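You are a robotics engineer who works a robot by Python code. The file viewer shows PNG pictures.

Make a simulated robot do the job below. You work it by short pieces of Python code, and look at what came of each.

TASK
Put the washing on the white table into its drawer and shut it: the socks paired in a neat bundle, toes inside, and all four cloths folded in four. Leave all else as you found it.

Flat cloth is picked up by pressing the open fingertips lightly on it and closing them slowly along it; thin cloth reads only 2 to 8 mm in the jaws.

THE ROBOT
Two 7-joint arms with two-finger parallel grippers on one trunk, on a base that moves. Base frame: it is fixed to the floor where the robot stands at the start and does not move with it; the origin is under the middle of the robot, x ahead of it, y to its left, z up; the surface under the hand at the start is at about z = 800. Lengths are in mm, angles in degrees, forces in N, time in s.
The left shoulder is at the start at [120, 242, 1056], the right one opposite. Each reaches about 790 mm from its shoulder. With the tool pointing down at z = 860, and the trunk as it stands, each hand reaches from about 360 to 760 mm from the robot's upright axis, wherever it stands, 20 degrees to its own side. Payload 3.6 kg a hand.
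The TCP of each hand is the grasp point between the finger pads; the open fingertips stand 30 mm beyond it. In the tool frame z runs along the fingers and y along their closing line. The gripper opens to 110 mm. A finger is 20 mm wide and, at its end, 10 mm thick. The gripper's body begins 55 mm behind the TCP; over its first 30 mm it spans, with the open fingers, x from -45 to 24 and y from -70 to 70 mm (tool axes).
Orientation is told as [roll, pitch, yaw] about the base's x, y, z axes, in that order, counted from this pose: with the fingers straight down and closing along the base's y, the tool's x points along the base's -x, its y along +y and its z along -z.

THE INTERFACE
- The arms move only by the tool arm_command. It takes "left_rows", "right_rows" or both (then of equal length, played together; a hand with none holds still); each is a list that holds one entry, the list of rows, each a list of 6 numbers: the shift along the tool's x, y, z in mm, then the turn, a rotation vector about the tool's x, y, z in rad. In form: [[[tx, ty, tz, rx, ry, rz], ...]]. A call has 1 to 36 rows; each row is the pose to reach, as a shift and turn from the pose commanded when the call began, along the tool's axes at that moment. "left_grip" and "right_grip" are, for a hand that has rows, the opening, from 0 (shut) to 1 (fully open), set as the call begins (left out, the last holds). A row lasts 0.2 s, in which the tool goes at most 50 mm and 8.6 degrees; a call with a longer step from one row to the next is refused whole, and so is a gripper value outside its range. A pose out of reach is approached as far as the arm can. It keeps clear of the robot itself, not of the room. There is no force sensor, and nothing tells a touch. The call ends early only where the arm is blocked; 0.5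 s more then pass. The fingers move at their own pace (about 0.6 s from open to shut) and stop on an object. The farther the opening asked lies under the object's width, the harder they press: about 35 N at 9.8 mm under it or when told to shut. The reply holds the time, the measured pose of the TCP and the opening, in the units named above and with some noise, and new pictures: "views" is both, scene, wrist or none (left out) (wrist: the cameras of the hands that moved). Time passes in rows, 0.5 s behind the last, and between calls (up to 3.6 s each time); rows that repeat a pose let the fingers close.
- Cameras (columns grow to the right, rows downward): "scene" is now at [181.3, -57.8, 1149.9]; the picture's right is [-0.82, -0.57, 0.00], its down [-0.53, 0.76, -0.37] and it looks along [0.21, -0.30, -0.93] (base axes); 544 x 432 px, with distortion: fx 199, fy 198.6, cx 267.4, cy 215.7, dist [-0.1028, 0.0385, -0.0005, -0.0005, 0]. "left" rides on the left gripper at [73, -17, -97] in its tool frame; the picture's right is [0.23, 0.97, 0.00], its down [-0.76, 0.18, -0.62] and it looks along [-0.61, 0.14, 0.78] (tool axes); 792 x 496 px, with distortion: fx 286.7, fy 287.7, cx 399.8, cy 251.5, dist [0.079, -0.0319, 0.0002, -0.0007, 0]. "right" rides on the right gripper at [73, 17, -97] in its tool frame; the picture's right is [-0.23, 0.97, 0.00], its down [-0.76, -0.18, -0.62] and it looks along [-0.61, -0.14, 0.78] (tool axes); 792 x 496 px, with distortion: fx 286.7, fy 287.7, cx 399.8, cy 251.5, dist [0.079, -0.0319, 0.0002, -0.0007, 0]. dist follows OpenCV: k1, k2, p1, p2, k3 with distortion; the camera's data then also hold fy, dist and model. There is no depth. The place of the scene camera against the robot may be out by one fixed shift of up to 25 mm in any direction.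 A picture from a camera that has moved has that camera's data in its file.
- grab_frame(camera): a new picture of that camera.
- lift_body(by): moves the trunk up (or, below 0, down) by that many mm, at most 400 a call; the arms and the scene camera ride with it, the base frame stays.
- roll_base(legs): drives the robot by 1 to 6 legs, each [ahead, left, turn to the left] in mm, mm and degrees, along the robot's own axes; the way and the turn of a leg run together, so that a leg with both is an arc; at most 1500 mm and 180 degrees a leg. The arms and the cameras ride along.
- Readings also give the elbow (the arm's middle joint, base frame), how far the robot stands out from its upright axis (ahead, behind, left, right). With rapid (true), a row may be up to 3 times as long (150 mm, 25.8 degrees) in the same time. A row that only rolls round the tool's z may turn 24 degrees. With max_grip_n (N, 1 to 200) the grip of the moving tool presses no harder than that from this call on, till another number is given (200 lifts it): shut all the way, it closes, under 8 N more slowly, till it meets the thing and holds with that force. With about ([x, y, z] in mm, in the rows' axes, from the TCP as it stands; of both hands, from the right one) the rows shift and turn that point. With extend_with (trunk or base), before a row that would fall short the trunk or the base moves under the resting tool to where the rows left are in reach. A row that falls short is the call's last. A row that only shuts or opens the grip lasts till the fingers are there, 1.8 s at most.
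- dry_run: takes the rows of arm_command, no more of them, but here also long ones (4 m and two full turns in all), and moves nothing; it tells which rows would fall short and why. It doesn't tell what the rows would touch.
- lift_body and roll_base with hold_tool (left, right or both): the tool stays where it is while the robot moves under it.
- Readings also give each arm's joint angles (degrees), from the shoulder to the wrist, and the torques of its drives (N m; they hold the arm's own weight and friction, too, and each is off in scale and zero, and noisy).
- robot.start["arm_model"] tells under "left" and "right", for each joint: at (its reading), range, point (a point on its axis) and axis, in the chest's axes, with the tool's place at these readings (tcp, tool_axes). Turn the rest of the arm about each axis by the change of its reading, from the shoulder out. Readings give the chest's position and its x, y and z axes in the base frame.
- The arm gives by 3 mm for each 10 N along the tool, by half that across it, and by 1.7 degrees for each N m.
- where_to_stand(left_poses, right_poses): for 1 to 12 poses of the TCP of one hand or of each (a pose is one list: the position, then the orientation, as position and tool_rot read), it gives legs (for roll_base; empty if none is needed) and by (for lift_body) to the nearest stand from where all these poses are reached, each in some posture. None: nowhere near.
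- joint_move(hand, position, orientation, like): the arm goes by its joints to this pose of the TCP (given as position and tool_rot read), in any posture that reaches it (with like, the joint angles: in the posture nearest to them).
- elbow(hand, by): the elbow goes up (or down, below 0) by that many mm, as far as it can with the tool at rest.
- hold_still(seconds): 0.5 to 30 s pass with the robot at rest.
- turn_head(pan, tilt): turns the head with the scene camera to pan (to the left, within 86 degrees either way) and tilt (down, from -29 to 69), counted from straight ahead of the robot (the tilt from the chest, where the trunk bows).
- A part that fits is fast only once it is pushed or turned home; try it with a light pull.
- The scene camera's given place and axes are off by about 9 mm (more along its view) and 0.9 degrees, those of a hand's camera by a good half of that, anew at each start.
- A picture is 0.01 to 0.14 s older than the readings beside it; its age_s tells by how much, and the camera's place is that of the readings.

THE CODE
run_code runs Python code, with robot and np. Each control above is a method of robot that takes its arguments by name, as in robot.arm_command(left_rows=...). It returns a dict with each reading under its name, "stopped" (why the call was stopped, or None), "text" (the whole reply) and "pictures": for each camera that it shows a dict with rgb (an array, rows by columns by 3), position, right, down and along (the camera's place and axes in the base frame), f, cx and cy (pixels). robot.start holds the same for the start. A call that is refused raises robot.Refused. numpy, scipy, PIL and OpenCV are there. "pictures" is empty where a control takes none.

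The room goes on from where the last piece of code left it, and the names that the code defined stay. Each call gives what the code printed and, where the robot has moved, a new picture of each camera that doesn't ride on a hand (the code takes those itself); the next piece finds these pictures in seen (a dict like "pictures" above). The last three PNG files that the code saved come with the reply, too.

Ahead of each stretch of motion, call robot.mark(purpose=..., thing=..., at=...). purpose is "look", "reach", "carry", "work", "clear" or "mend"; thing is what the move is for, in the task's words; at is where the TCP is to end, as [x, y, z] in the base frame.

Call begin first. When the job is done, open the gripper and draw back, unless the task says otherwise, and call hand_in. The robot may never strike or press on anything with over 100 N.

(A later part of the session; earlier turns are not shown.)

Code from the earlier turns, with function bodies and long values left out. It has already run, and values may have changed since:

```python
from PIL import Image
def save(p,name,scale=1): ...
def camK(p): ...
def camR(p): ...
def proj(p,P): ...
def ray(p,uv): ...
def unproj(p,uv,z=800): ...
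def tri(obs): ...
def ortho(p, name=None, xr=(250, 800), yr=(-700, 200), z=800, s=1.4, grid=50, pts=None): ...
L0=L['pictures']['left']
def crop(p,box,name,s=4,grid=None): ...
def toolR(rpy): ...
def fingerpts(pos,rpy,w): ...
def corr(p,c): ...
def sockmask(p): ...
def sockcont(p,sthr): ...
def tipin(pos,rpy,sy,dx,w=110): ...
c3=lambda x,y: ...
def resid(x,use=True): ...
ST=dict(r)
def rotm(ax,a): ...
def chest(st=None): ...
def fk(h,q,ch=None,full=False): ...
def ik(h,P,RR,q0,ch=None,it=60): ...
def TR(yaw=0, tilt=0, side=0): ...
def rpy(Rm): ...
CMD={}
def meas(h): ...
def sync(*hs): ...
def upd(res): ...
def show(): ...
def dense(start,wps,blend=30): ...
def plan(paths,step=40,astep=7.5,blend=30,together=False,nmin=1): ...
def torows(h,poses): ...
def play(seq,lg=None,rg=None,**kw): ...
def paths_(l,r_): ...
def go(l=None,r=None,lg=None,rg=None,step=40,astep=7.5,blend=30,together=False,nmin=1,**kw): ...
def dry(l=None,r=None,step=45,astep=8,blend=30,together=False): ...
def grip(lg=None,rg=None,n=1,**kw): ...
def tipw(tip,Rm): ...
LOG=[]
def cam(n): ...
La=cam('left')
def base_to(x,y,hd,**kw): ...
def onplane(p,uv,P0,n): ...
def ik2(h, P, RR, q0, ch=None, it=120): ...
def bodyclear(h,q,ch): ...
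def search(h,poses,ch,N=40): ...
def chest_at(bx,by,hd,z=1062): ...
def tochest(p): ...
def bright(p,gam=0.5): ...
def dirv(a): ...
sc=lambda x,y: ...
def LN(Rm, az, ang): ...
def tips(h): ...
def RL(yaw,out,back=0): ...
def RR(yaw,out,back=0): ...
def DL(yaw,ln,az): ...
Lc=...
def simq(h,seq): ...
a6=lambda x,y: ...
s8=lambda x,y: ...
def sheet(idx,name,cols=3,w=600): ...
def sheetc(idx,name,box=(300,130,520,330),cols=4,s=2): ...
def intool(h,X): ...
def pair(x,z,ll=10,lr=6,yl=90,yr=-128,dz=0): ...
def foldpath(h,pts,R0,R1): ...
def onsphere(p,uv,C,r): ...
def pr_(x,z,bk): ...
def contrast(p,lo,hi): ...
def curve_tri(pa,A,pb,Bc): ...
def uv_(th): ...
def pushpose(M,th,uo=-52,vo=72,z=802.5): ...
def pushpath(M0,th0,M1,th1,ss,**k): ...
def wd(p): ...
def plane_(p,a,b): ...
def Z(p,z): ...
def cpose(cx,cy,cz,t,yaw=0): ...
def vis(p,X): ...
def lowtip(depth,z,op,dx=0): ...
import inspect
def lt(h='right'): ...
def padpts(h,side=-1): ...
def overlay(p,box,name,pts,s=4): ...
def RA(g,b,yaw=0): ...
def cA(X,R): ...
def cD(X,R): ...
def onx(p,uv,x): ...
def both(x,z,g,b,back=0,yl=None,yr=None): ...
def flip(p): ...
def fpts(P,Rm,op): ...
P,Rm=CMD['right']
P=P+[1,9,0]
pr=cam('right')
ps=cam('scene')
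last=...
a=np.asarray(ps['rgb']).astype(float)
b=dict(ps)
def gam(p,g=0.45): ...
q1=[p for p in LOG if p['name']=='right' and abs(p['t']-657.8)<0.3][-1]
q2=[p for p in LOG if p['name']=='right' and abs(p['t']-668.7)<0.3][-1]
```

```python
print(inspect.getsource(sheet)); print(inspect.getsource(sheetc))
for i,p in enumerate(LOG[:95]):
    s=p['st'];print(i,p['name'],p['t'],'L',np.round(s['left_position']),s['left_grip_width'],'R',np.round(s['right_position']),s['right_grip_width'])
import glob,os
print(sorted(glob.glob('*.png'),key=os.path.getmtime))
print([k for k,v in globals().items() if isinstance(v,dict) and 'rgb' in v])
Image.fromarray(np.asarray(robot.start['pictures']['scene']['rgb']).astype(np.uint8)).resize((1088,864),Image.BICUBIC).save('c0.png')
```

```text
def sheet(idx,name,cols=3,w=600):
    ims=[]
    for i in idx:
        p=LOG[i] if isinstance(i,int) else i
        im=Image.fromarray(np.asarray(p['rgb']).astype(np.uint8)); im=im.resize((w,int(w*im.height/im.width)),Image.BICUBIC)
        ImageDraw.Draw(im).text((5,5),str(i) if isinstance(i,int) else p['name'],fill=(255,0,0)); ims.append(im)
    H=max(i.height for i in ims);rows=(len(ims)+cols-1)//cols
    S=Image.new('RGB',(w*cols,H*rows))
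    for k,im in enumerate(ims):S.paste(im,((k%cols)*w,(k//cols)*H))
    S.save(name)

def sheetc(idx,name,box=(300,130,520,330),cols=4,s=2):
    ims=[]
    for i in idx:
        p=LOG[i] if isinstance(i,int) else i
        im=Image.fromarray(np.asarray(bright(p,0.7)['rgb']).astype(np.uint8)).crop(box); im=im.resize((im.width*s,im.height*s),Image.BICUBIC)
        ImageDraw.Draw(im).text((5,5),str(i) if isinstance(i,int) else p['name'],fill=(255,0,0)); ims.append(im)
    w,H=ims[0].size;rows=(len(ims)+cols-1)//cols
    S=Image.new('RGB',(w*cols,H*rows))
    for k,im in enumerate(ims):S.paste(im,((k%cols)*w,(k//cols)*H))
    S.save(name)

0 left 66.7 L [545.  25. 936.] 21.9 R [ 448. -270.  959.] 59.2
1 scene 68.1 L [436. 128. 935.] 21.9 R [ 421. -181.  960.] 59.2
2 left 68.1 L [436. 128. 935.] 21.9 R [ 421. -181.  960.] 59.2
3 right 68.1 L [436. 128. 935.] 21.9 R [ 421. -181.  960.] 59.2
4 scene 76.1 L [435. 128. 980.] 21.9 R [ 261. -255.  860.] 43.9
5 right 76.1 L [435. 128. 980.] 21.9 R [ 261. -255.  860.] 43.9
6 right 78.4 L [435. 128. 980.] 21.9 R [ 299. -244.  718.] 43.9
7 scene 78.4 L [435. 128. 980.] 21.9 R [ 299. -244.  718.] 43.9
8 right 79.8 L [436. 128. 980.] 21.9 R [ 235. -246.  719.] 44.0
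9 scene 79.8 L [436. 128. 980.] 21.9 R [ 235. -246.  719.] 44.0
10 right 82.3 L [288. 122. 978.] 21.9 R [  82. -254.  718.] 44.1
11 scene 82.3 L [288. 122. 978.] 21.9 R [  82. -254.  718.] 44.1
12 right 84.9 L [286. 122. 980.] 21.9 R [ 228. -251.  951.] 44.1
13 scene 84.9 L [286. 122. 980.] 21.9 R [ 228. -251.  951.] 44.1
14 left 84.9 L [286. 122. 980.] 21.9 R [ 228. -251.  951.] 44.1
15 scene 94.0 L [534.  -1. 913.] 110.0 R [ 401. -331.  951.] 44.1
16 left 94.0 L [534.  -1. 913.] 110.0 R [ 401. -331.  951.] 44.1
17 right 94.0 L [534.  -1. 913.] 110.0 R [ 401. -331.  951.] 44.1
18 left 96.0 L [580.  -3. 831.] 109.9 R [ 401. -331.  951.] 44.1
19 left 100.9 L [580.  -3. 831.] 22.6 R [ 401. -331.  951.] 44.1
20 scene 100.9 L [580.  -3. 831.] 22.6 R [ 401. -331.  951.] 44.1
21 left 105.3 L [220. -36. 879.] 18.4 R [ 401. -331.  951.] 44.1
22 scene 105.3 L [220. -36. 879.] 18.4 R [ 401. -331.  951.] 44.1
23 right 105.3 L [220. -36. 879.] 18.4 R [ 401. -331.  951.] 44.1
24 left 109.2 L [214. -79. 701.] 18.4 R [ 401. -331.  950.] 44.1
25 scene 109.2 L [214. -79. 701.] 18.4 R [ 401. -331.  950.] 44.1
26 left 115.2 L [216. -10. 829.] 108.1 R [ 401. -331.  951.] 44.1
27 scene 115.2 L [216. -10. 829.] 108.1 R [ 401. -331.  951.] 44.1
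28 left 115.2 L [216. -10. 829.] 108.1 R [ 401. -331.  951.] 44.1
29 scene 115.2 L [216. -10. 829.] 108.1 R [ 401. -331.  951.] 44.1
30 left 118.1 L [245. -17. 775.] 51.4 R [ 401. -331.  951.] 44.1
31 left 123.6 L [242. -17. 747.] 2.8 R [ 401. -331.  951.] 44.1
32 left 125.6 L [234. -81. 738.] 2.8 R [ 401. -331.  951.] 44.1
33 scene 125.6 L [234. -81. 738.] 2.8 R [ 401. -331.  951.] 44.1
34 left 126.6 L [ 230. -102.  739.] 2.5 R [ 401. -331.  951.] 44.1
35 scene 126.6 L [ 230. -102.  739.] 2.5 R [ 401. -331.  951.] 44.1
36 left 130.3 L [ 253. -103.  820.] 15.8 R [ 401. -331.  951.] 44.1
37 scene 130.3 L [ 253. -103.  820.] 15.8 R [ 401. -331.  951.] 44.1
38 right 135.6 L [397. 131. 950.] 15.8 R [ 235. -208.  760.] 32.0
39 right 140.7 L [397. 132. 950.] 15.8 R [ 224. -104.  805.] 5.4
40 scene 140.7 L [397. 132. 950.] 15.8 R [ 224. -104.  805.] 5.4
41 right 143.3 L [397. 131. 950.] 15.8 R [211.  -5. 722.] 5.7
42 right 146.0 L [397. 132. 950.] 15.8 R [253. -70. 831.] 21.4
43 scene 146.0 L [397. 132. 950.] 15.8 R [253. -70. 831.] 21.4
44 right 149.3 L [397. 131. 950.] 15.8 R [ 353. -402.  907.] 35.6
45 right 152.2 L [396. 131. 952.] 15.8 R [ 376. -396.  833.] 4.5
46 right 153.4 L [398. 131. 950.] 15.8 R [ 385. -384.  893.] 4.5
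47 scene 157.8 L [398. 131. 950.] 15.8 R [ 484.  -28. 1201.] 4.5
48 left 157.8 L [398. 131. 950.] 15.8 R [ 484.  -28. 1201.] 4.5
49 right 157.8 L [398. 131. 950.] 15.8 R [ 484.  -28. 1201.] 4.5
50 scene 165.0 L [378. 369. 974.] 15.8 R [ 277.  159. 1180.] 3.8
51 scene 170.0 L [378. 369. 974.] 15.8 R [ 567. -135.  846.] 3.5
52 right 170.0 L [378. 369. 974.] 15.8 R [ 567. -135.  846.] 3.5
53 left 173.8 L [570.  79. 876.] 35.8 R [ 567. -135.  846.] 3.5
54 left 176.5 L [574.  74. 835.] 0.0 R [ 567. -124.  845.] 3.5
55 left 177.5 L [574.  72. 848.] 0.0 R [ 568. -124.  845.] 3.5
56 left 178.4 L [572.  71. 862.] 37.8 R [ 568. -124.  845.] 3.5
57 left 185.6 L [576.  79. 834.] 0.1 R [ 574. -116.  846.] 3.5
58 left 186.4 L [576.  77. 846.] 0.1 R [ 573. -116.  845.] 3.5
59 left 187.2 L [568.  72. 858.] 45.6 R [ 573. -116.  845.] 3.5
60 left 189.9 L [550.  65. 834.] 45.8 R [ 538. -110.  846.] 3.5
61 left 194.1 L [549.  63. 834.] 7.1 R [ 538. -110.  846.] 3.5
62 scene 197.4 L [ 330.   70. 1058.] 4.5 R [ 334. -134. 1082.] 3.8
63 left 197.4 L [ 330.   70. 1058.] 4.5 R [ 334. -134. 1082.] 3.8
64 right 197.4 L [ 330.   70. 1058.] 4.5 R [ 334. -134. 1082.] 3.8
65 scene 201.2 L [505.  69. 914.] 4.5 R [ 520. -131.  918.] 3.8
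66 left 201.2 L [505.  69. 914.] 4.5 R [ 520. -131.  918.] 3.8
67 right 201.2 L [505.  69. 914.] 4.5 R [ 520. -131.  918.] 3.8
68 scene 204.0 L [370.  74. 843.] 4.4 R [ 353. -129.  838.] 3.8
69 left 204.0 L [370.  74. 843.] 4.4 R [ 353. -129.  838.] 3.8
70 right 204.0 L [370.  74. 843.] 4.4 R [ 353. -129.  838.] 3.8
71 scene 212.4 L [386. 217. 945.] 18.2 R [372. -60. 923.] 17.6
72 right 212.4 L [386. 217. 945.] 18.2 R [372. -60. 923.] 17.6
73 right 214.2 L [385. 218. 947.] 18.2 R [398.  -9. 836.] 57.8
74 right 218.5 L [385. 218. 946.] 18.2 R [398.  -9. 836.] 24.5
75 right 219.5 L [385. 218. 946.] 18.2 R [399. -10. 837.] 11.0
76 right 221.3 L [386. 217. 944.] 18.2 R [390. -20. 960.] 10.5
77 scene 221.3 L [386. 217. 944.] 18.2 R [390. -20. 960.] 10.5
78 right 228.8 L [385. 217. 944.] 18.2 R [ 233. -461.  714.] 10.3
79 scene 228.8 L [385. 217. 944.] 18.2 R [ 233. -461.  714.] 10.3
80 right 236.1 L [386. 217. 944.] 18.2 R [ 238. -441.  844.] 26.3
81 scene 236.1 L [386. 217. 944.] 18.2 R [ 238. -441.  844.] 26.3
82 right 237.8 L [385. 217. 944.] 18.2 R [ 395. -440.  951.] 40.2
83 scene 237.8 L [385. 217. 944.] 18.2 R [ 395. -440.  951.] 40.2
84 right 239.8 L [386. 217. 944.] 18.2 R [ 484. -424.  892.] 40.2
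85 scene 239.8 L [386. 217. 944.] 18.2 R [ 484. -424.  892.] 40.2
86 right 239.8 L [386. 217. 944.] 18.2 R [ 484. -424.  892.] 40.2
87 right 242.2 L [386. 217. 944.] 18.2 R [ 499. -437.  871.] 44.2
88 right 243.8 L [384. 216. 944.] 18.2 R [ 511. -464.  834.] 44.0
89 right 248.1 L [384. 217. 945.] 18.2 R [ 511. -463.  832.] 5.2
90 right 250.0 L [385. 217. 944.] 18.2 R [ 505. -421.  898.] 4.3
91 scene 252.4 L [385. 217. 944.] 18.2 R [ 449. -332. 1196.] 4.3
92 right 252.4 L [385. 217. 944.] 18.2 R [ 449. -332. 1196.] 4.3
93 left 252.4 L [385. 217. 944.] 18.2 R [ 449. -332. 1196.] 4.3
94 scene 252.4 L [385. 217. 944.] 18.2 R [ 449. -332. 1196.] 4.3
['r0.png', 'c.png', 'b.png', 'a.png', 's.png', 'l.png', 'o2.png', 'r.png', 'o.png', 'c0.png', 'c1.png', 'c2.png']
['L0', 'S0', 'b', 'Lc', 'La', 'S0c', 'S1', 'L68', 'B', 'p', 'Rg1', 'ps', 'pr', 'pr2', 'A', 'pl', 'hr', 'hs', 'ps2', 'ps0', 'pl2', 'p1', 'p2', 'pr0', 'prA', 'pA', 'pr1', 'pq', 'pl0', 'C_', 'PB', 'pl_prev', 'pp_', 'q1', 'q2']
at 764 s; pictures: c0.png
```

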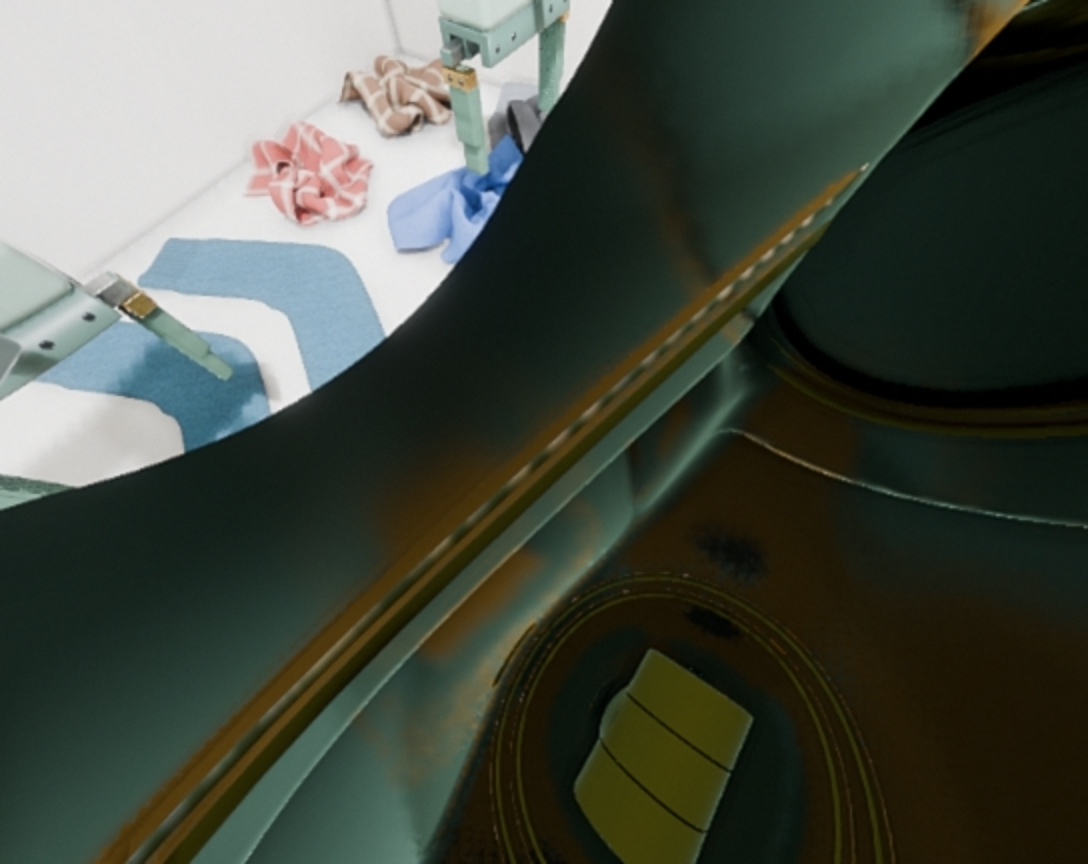

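```python
def sheetg(idx,name,cols=3,w=640):
    sheet([dict(gam(LOG[i],0.65),name=str(i)) if isinstance(i,int) else gam(i,0.65) for i in idx],name,cols,w)
for k in ['L0','Lc','La','L68','S0','S1']: globals()[k].setdefault('name',k)
sheetg([L0,Lc,La,0,1,16],'c0.png')
sheetg([18,19,21,24,26,27],'c1.png')
sheetg([30,32,36,38,39,42],'c2.png')
```

```text
at 764 s; pictures: c0.png, c1.png, c2.png
```

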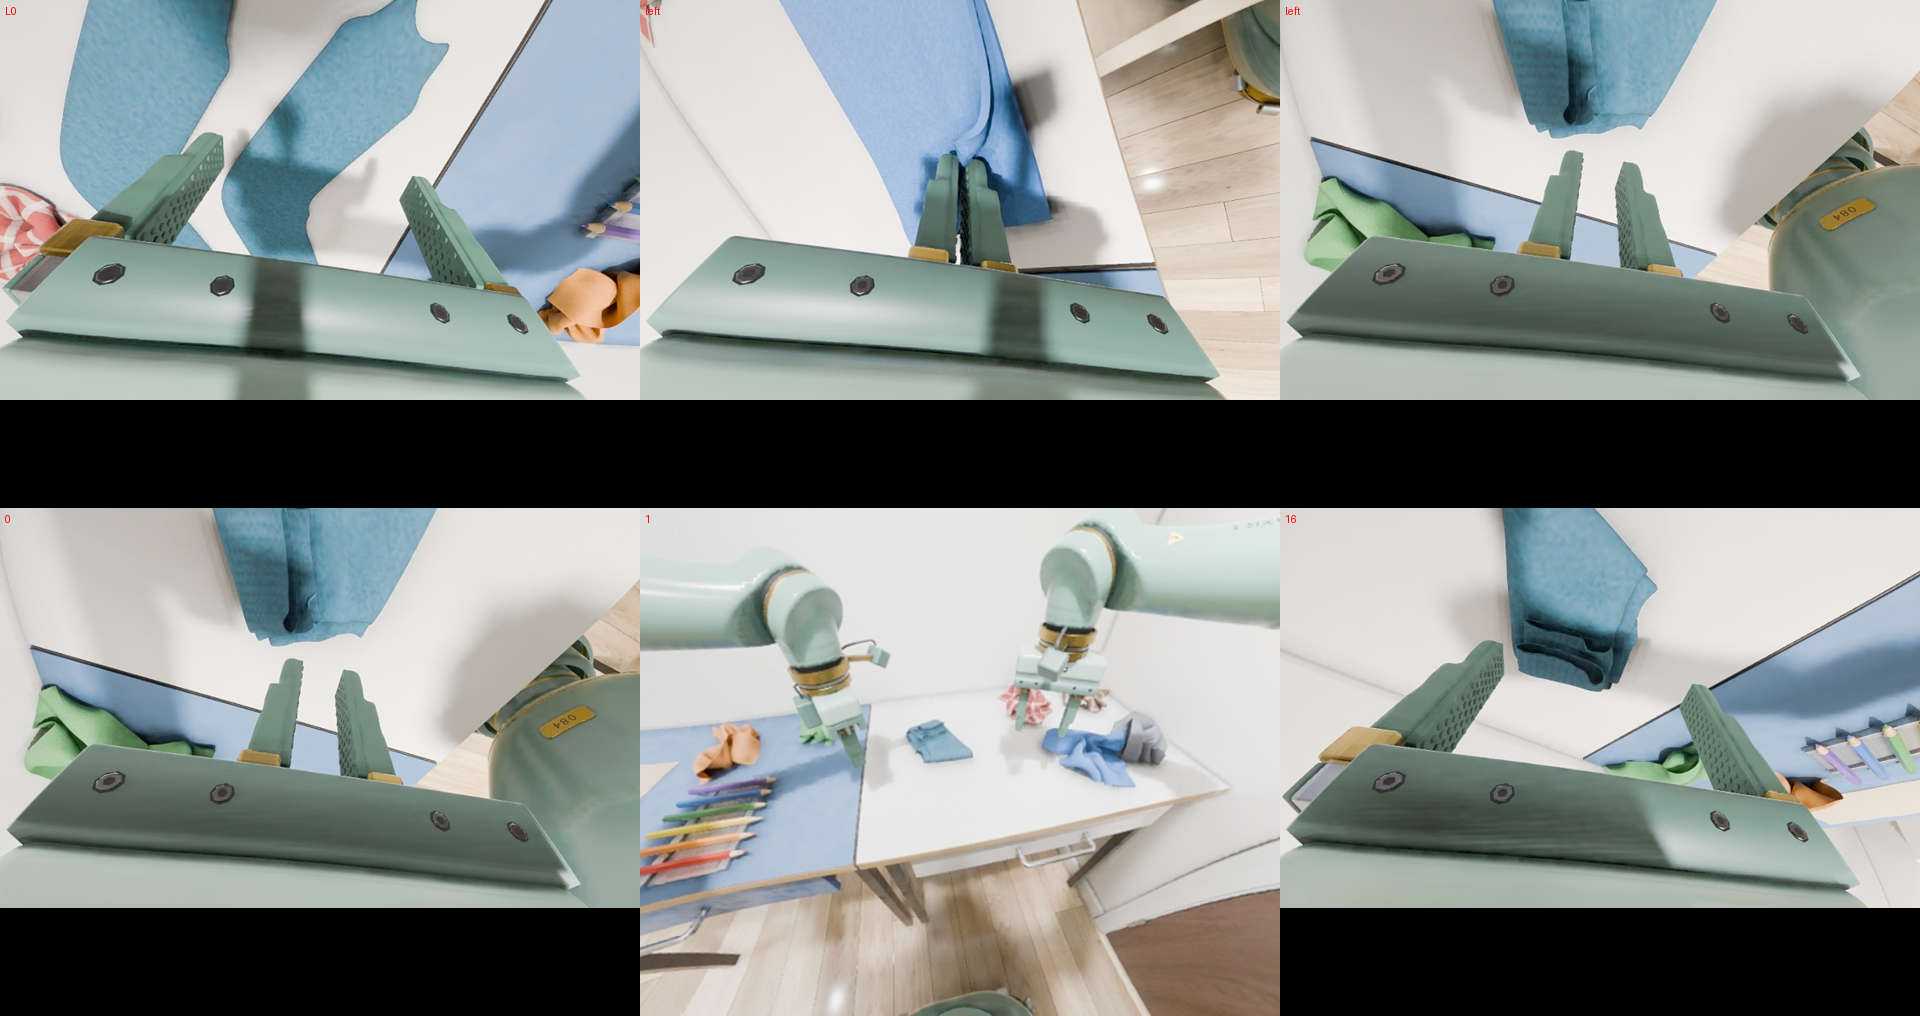

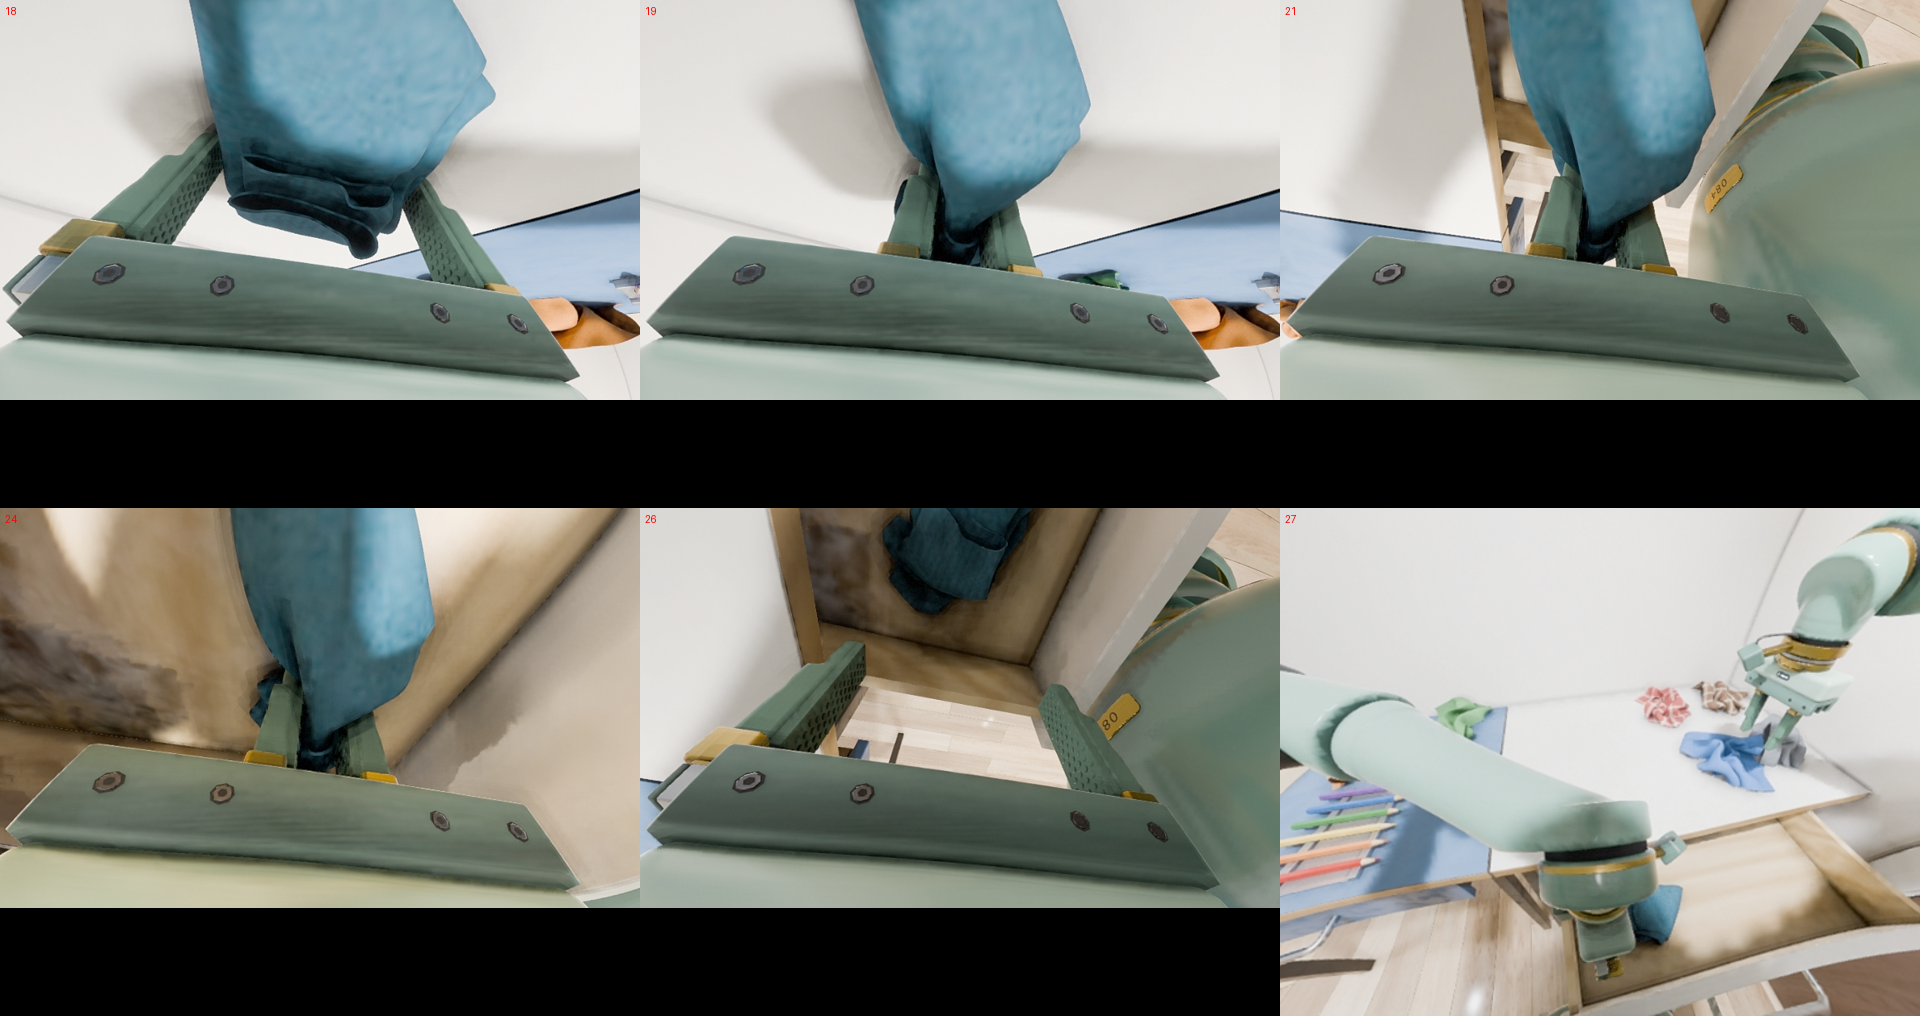

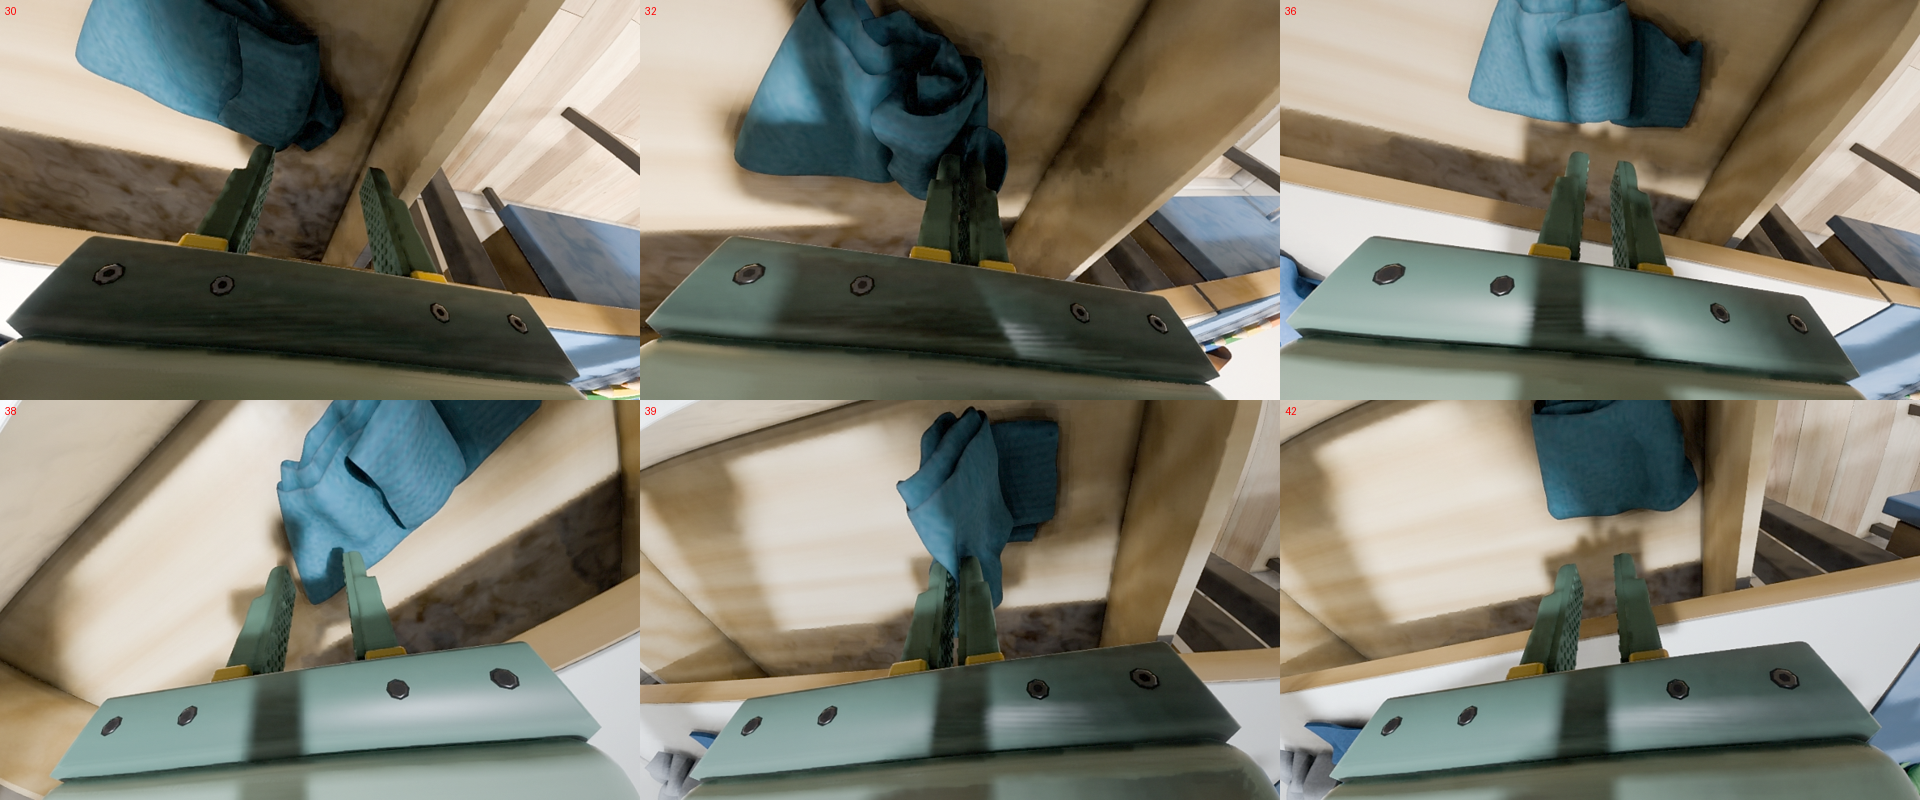

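```python
robot.mark(purpose='reach',thing='drawer',at=[80,-232,838])
rp=[(np.array([240,-232,840.]),TR(0,-8))]
t=dry(r=rp)
go(r=rp,step=30)
base_to(-250,22.5,0.2)
show()
pr=cam('right'); save(pr,'r.png'); ps=cam('scene')
```

```text
2 rows: every row is in reach
l [220.5 205.4 936.7] [ 0.2 10.4 85.2] w 25.9 d [0. 0. 0.] q [ 124.   41. -126.  109.  -90.   68.  -57.] el [  66.  452. 1236.]
r [  80.3 -231.3  840.6] [0.1 7.6 0.1] w 33.8 d [0. 0. 0.] q [  89.   64. -105.  132. -131.   93. -137.] el [  -4. -484. 1112.]
t 766.4 base [-252.4, 21.1, 0.6] chest [-188.0, 23.0, 1154.1] out [534.0, 326.0, 506.0, 575.0]
at 766 s; pictures: scene, r.png
```

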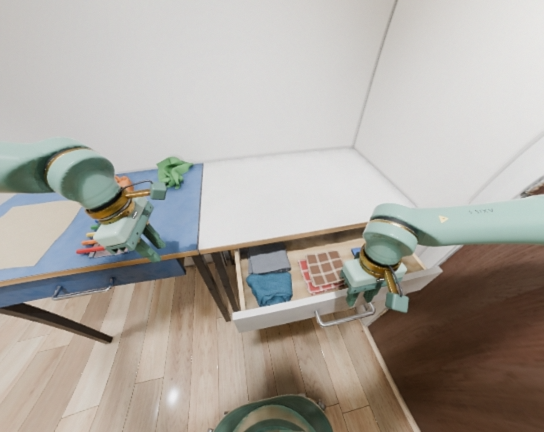

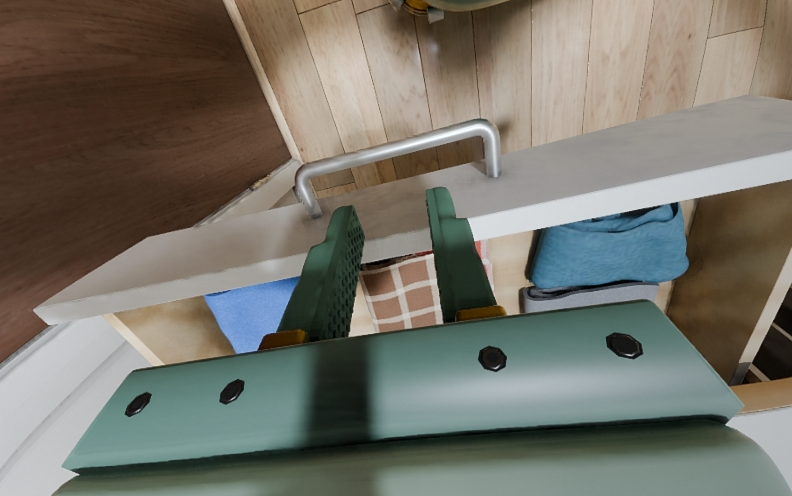

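```python
for uv in [(304,175),(390,151),(486,128)]: print(unproj(pr,uv,700).round(1))
print(tri([(pr,(486,128)),(ps,(322,324.5))]),tri([(pr,(304,175)),(ps,(373,312))]))
print('panel top outer',[unproj(pr,uv,768).round(1) for uv in [(34,310),(520,207),(790,150)]])
Rp0=TR(0,-4);Rp1=LN(TR(0),-165,11)
desc=[(np.array([50,-232,800.]),TR(0,-8)),(np.array([46,-232,745.]),Rp0),(np.array([48,-232,721.]),Rp0)]
push=[(np.array([100,-231,720.]),TR(0,2)),(np.array([180,-231,720.]),Rp1),(np.array([252,-230,720.]),Rp1),(np.array([270,-230,720.]),Rp1)]
print([wd((p+[161,0,0],R)) for p,R in desc+push])
t=dry(r=desc+push)
for P_,R_ in push[-1:]: print([(P_+R_@[-45,s*70,z]).round() for s in(-1,1) for z in(-55,-85,-110)])
```

```text
[[  71.6 -311.5  700. ]]
[[  68.  -236.3  700. ]]
[[  68.  -161.3  700. ]]
(array([  66.5, -162. ,  703.3]), [0.8421596932790667, 0.8421596932790726]) (array([  66.3, -304.1,  718.1]), [1.5775354002252133, 1.5775354002251927])
panel top outer [array([[ 114.8, -533. ,  768. ]]), array([[ 105.1, -157.9,  768. ]]), array([[102.1, -17.8, 768. ]])]
[294, 314, 332, 356, 398, 457, 472]
9 rows: every row is in reach
[array([ 304., -303.,  779.]), array([ 299., -304.,  808.]), array([ 294., -306.,  833.]), array([ 304., -163.,  786.]), array([ 298., -164.,  815.]), array([ 294., -166.,  840.])]
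at 766 s; pictures: scene
```

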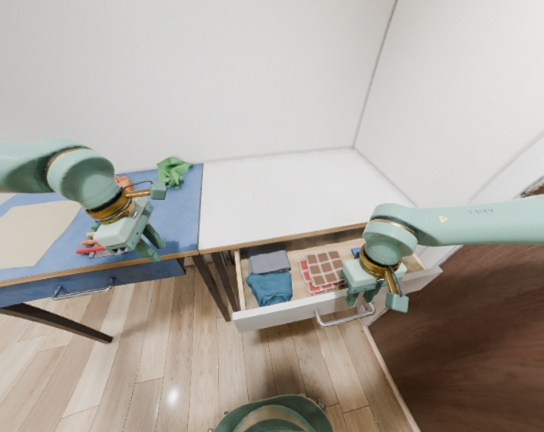

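```python
Rp1=LN(TR(0),-165,18)
desc=[(np.array([48,-234,800.]),TR(0,-7)),(np.array([43,-235,750.]),TR(0,-3)),(np.array([43,-235,716.]),TR(0,-1))]
push=[(np.array([100,-234,714.]),TR(0,4)),(np.array([180,-234,713.]),LN(TR(0),-167,13)),(np.array([245,-233,713.]),Rp1)]
t=dry(r=desc+push+[(np.array([268,-233,713.]),Rp1)],step=25,blend=10)
if 'every row' in t:
    robot.mark(purpose='reach',thing='drawer',at=[43,-235,716])
    go(r=desc,step=30,blend=15)
    robot.mark(purpose='work',thing='drawer',at=[245,-233,713])
    go(r=push,step=[12,17,15],blend=20)
    show(); print(ST['right_joint torques'])
    pr=cam('right'); save(pr,'r.png'); ps=cam('scene')
```

```text
16 rows: every row is in reach
l [221.5 204.9 936.4] [ 0.3 10.4 85.2] w 25.9 d [ 1.  -0.5 -0.3] q [ 124.   41. -126.  109.  -90.   68.  -57.] el [  68.  453. 1236.]
r [ 242.5 -233.5  709.4] [  4.8 -16.6  -0.5] w 34.0 d [-2.5 -0.5 -3.6] q [  72.   50. -102.   98. -145.   57. -130.] el [  28. -441. 1039.]
t 771.4 base [-251.9, 21.1, 0.6] chest [-186.5, 21.3, 1153.8] out [535.0, 326.0, 506.0, 535.0]
[17.81, 2.51, 9.02, 0.08, -1.2, -0.96, 0.17]
at 771 s; pictures: scene, r.png
```

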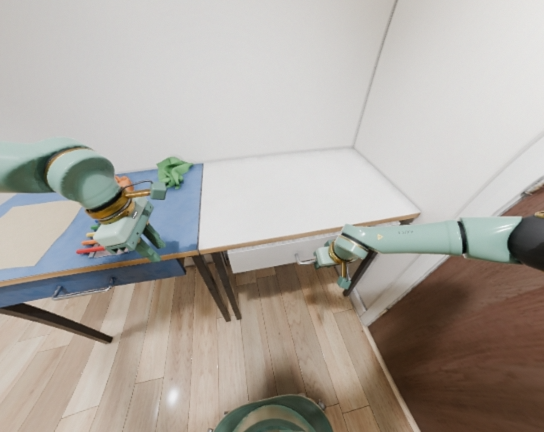

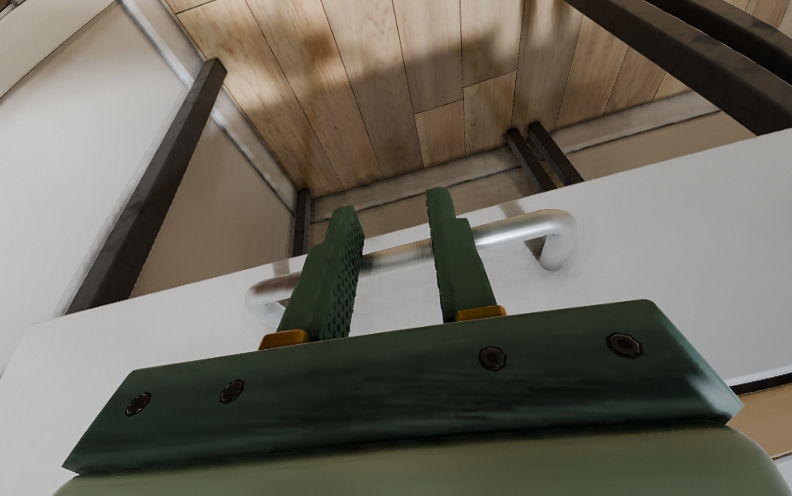

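```python
robot.mark(purpose='work',thing='drawer',at=[274,-233,714])
go(r=[(np.array([274,-233,714.]),Rp1)],nmin=6)
show(); print(ST['right_joint torques'])
pr=cam('right'); save(pr,'r.png'); ps=cam('scene'); crop(ps,(200,190,430,320),'c2.png',5,20)
```

```text
l [220.9 205.7 937.4] [ 0.2 10.3 85.2] w 25.9 d [0.4 0.3 0.7] q [ 124.   41. -126.  109.  -90.   68.  -57.] el [  68.  453. 1236.]
r [ 266.2 -234.5  709.7] [  4.9 -16.1  -0.1] w 34.0 d [-7.8 -1.5 -4.3] q [  74.   47. -101.   92. -139.   56. -135.] el [  42. -429. 1043.]
t 773.0 base [-252.1, 21.1, 0.6] chest [-186.7, 21.8, 1152.9] out [541.0, 326.0, 506.0, 523.0]
[23.44, 1.85, 12.3, -2.99, -2.55, -2.37, 0.45]
at 773 s; pictures: scene, r.png, c2.png
```

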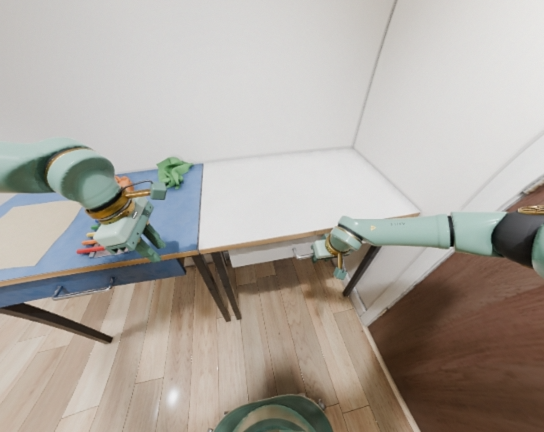

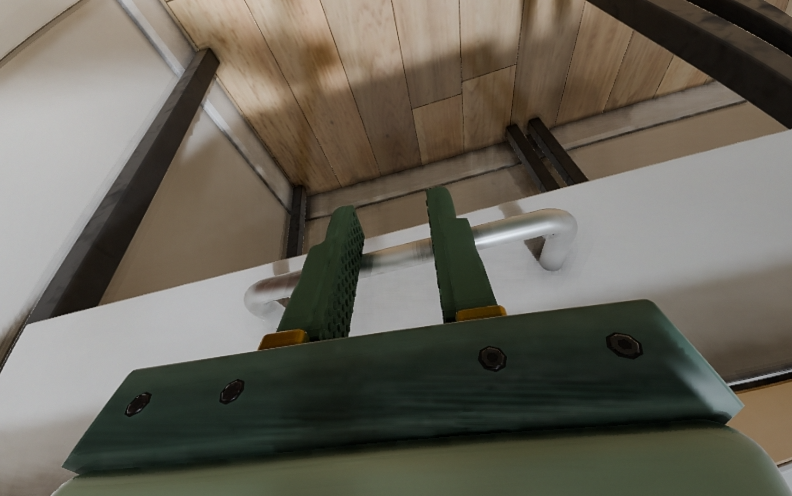

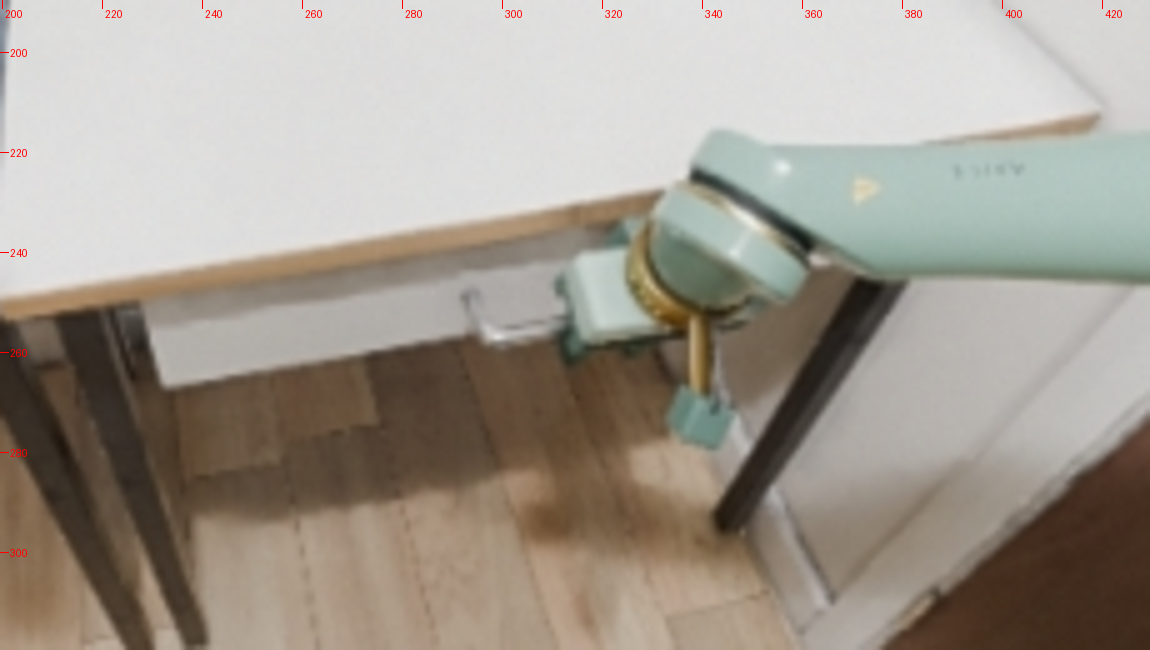

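```python
robot.mark(purpose='clear',thing='drawer',at=[150,-250,830])
rp=[(np.array([235,-234,716.]),Rp1),(np.array([180,-240,760.]),TR(0,8)),(np.array([150,-250,830.]),TR(0,0))]
t=dry(r=rp)
go(r=rp,rg=60,step=[22,35,35],max_grip_n=100)
show()
pr=cam('right'); save(pr,'r.png'); ps=cam('scene'); crop(ps,(190,170,440,320),'c2.png',5,20)
crop(LOG[1],(170,230,480,360),'c1.png',4,20)
```

```text
5 rows: every row is in reach
l [222.7 206.2 935.6] [ 0.3 10.4 85.2] w 25.9 d [ 2.2  0.8 -1.1] q [ 124.   41. -126.  109.  -90.   68.  -57.] el [  68.  453. 1236.]
r [ 151.3 -248.3  829.8] [-0.3  0.  -0.1] w 59.8 d [ 1.3  1.7 -0.2] q [  90.   62. -104.  122. -133.   87. -142.] el [   6. -479. 1112.]
t 775.0 base [-251.9, 21.1, 0.7] chest [-185.2, 22.3, 1153.7] out [535.0, 326.0, 506.0, 572.0]
at 775 s; pictures: scene, r.png, c2.png, c1.png
```

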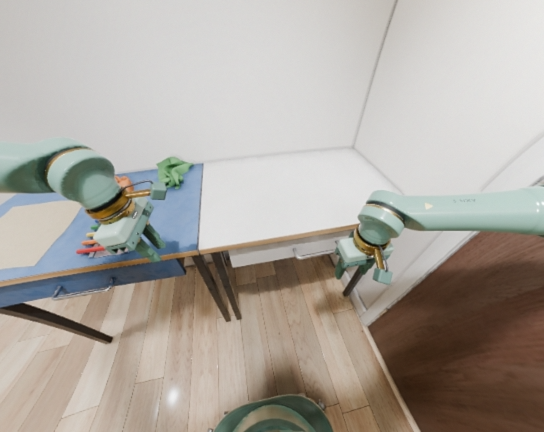

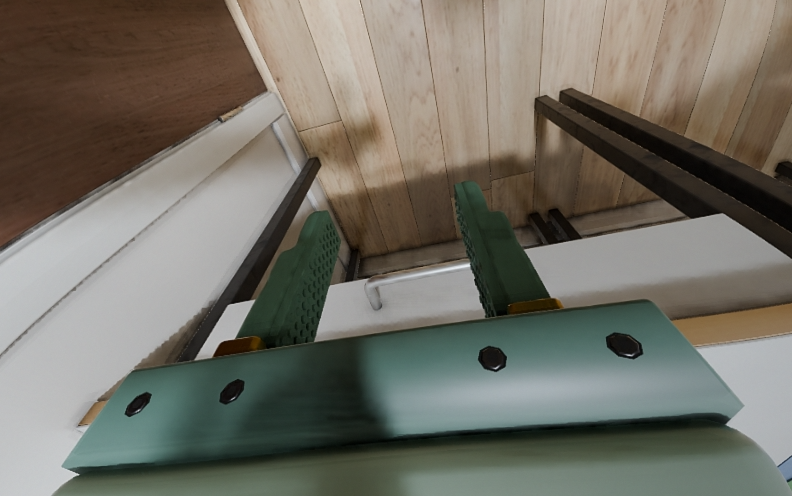

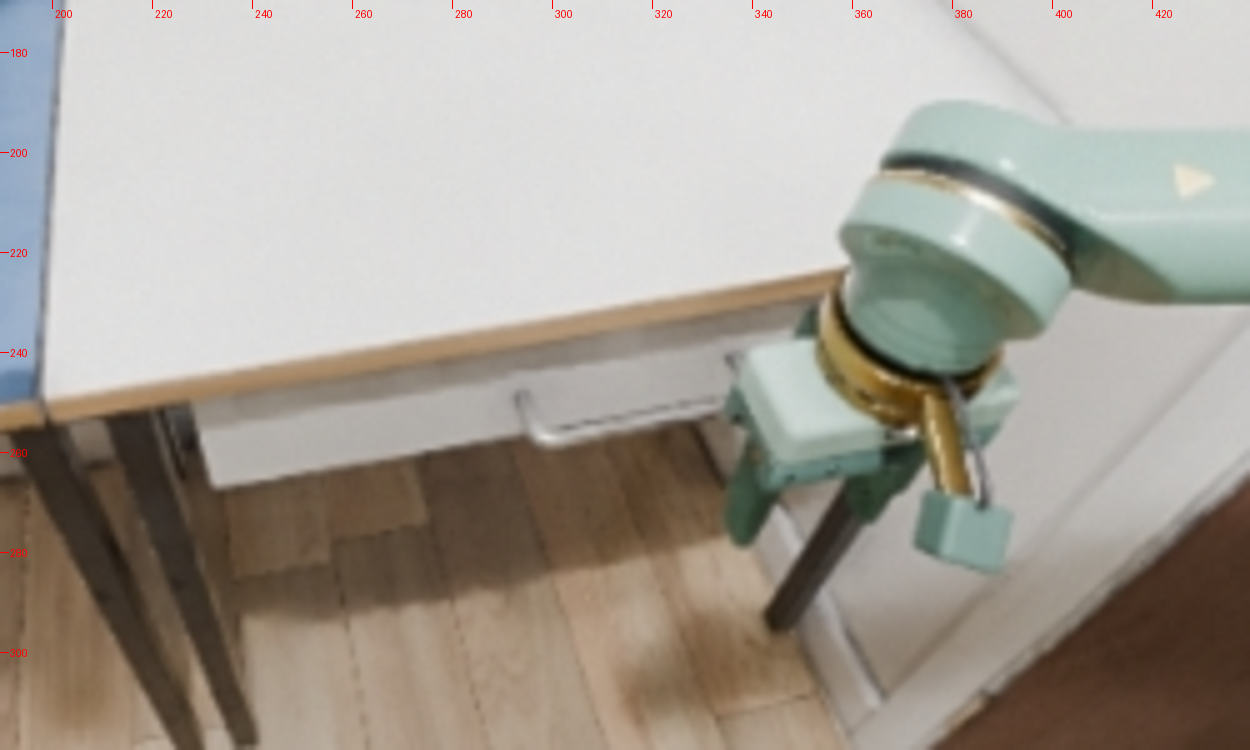

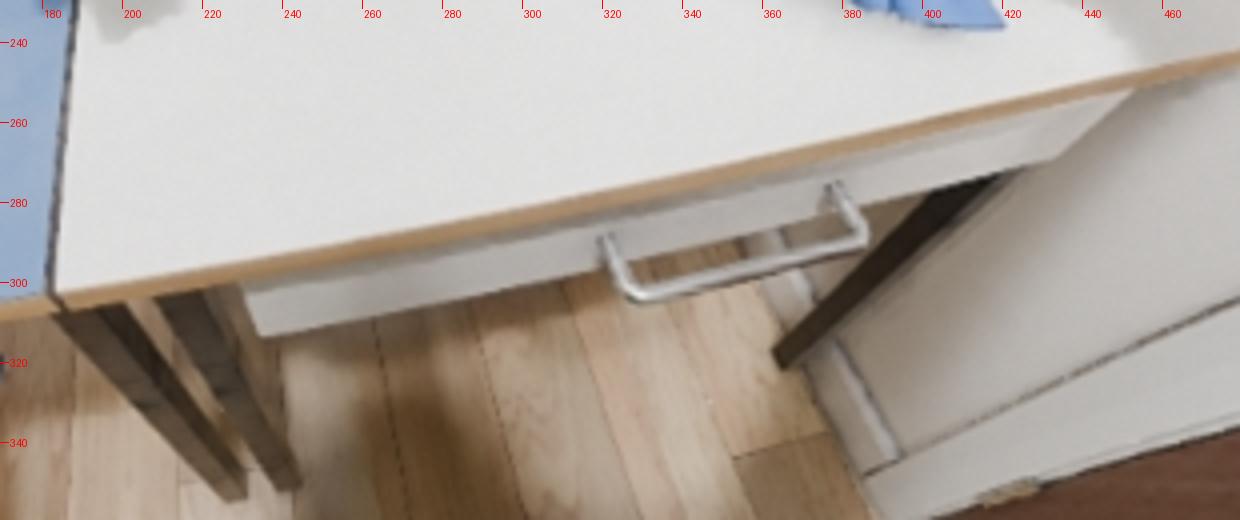

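```python
for p,h,b,c in [(ps,(299,257),(232,267.5),(198,249.5)),(LOG[1],(329,303),(235.5,313.5),(183,303))]:
    H=unproj(p,h,700)[0];B_=unproj(p,b,655)[0];C=unproj(p,c,799.5)[0];print(H.round(1),B_.round(1),C.round(1),'handle-corner',(H-C).round(1),'panel-corner',(B_-C).round(1))
print(unproj(pr,(371,284),700))
crop(ps,(0,120,230,320),'c1.png',4,20);crop(LOG[1],(0,150,230,360),'c2.png',4,20)
```

```text
[ 284.4 -159.8  700. ] [310.6  68.  655. ] [297.3 146.4 799.5] handle-corner [ -12.8 -306.2  -99.5] panel-corner [  13.3  -78.4 -144.5]
[ 284.7 -158.6  700. ] [315.   64.4 655. ] [298.4 145.5 799.5] handle-corner [ -13.7 -304.1  -99.5] panel-corner [  16.5  -81.1 -144.5]
[[ 286.3 -307.   700. ]]
at 775 s; pictures: c1.png, c2.png
```

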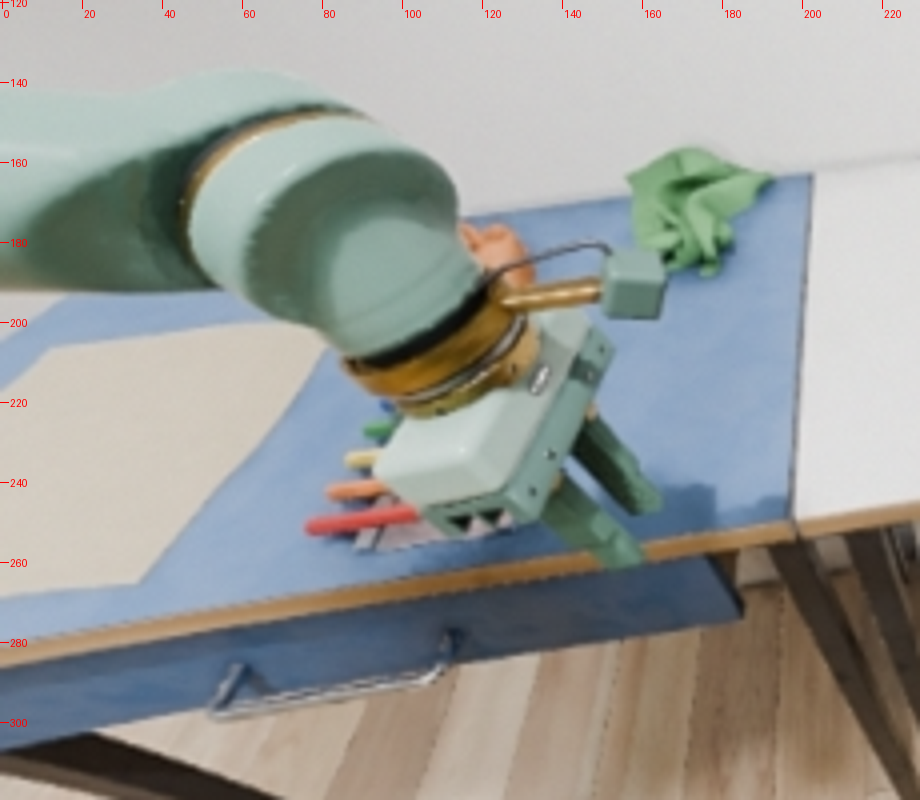

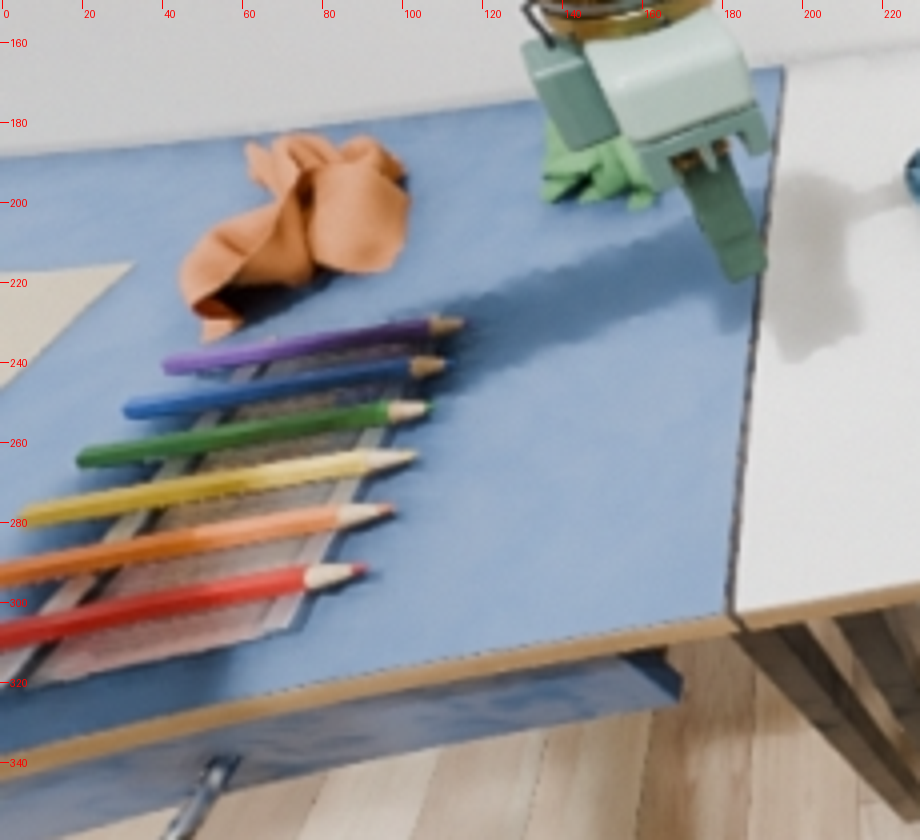

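Request:
hand_in()

```text
Handed in.
```

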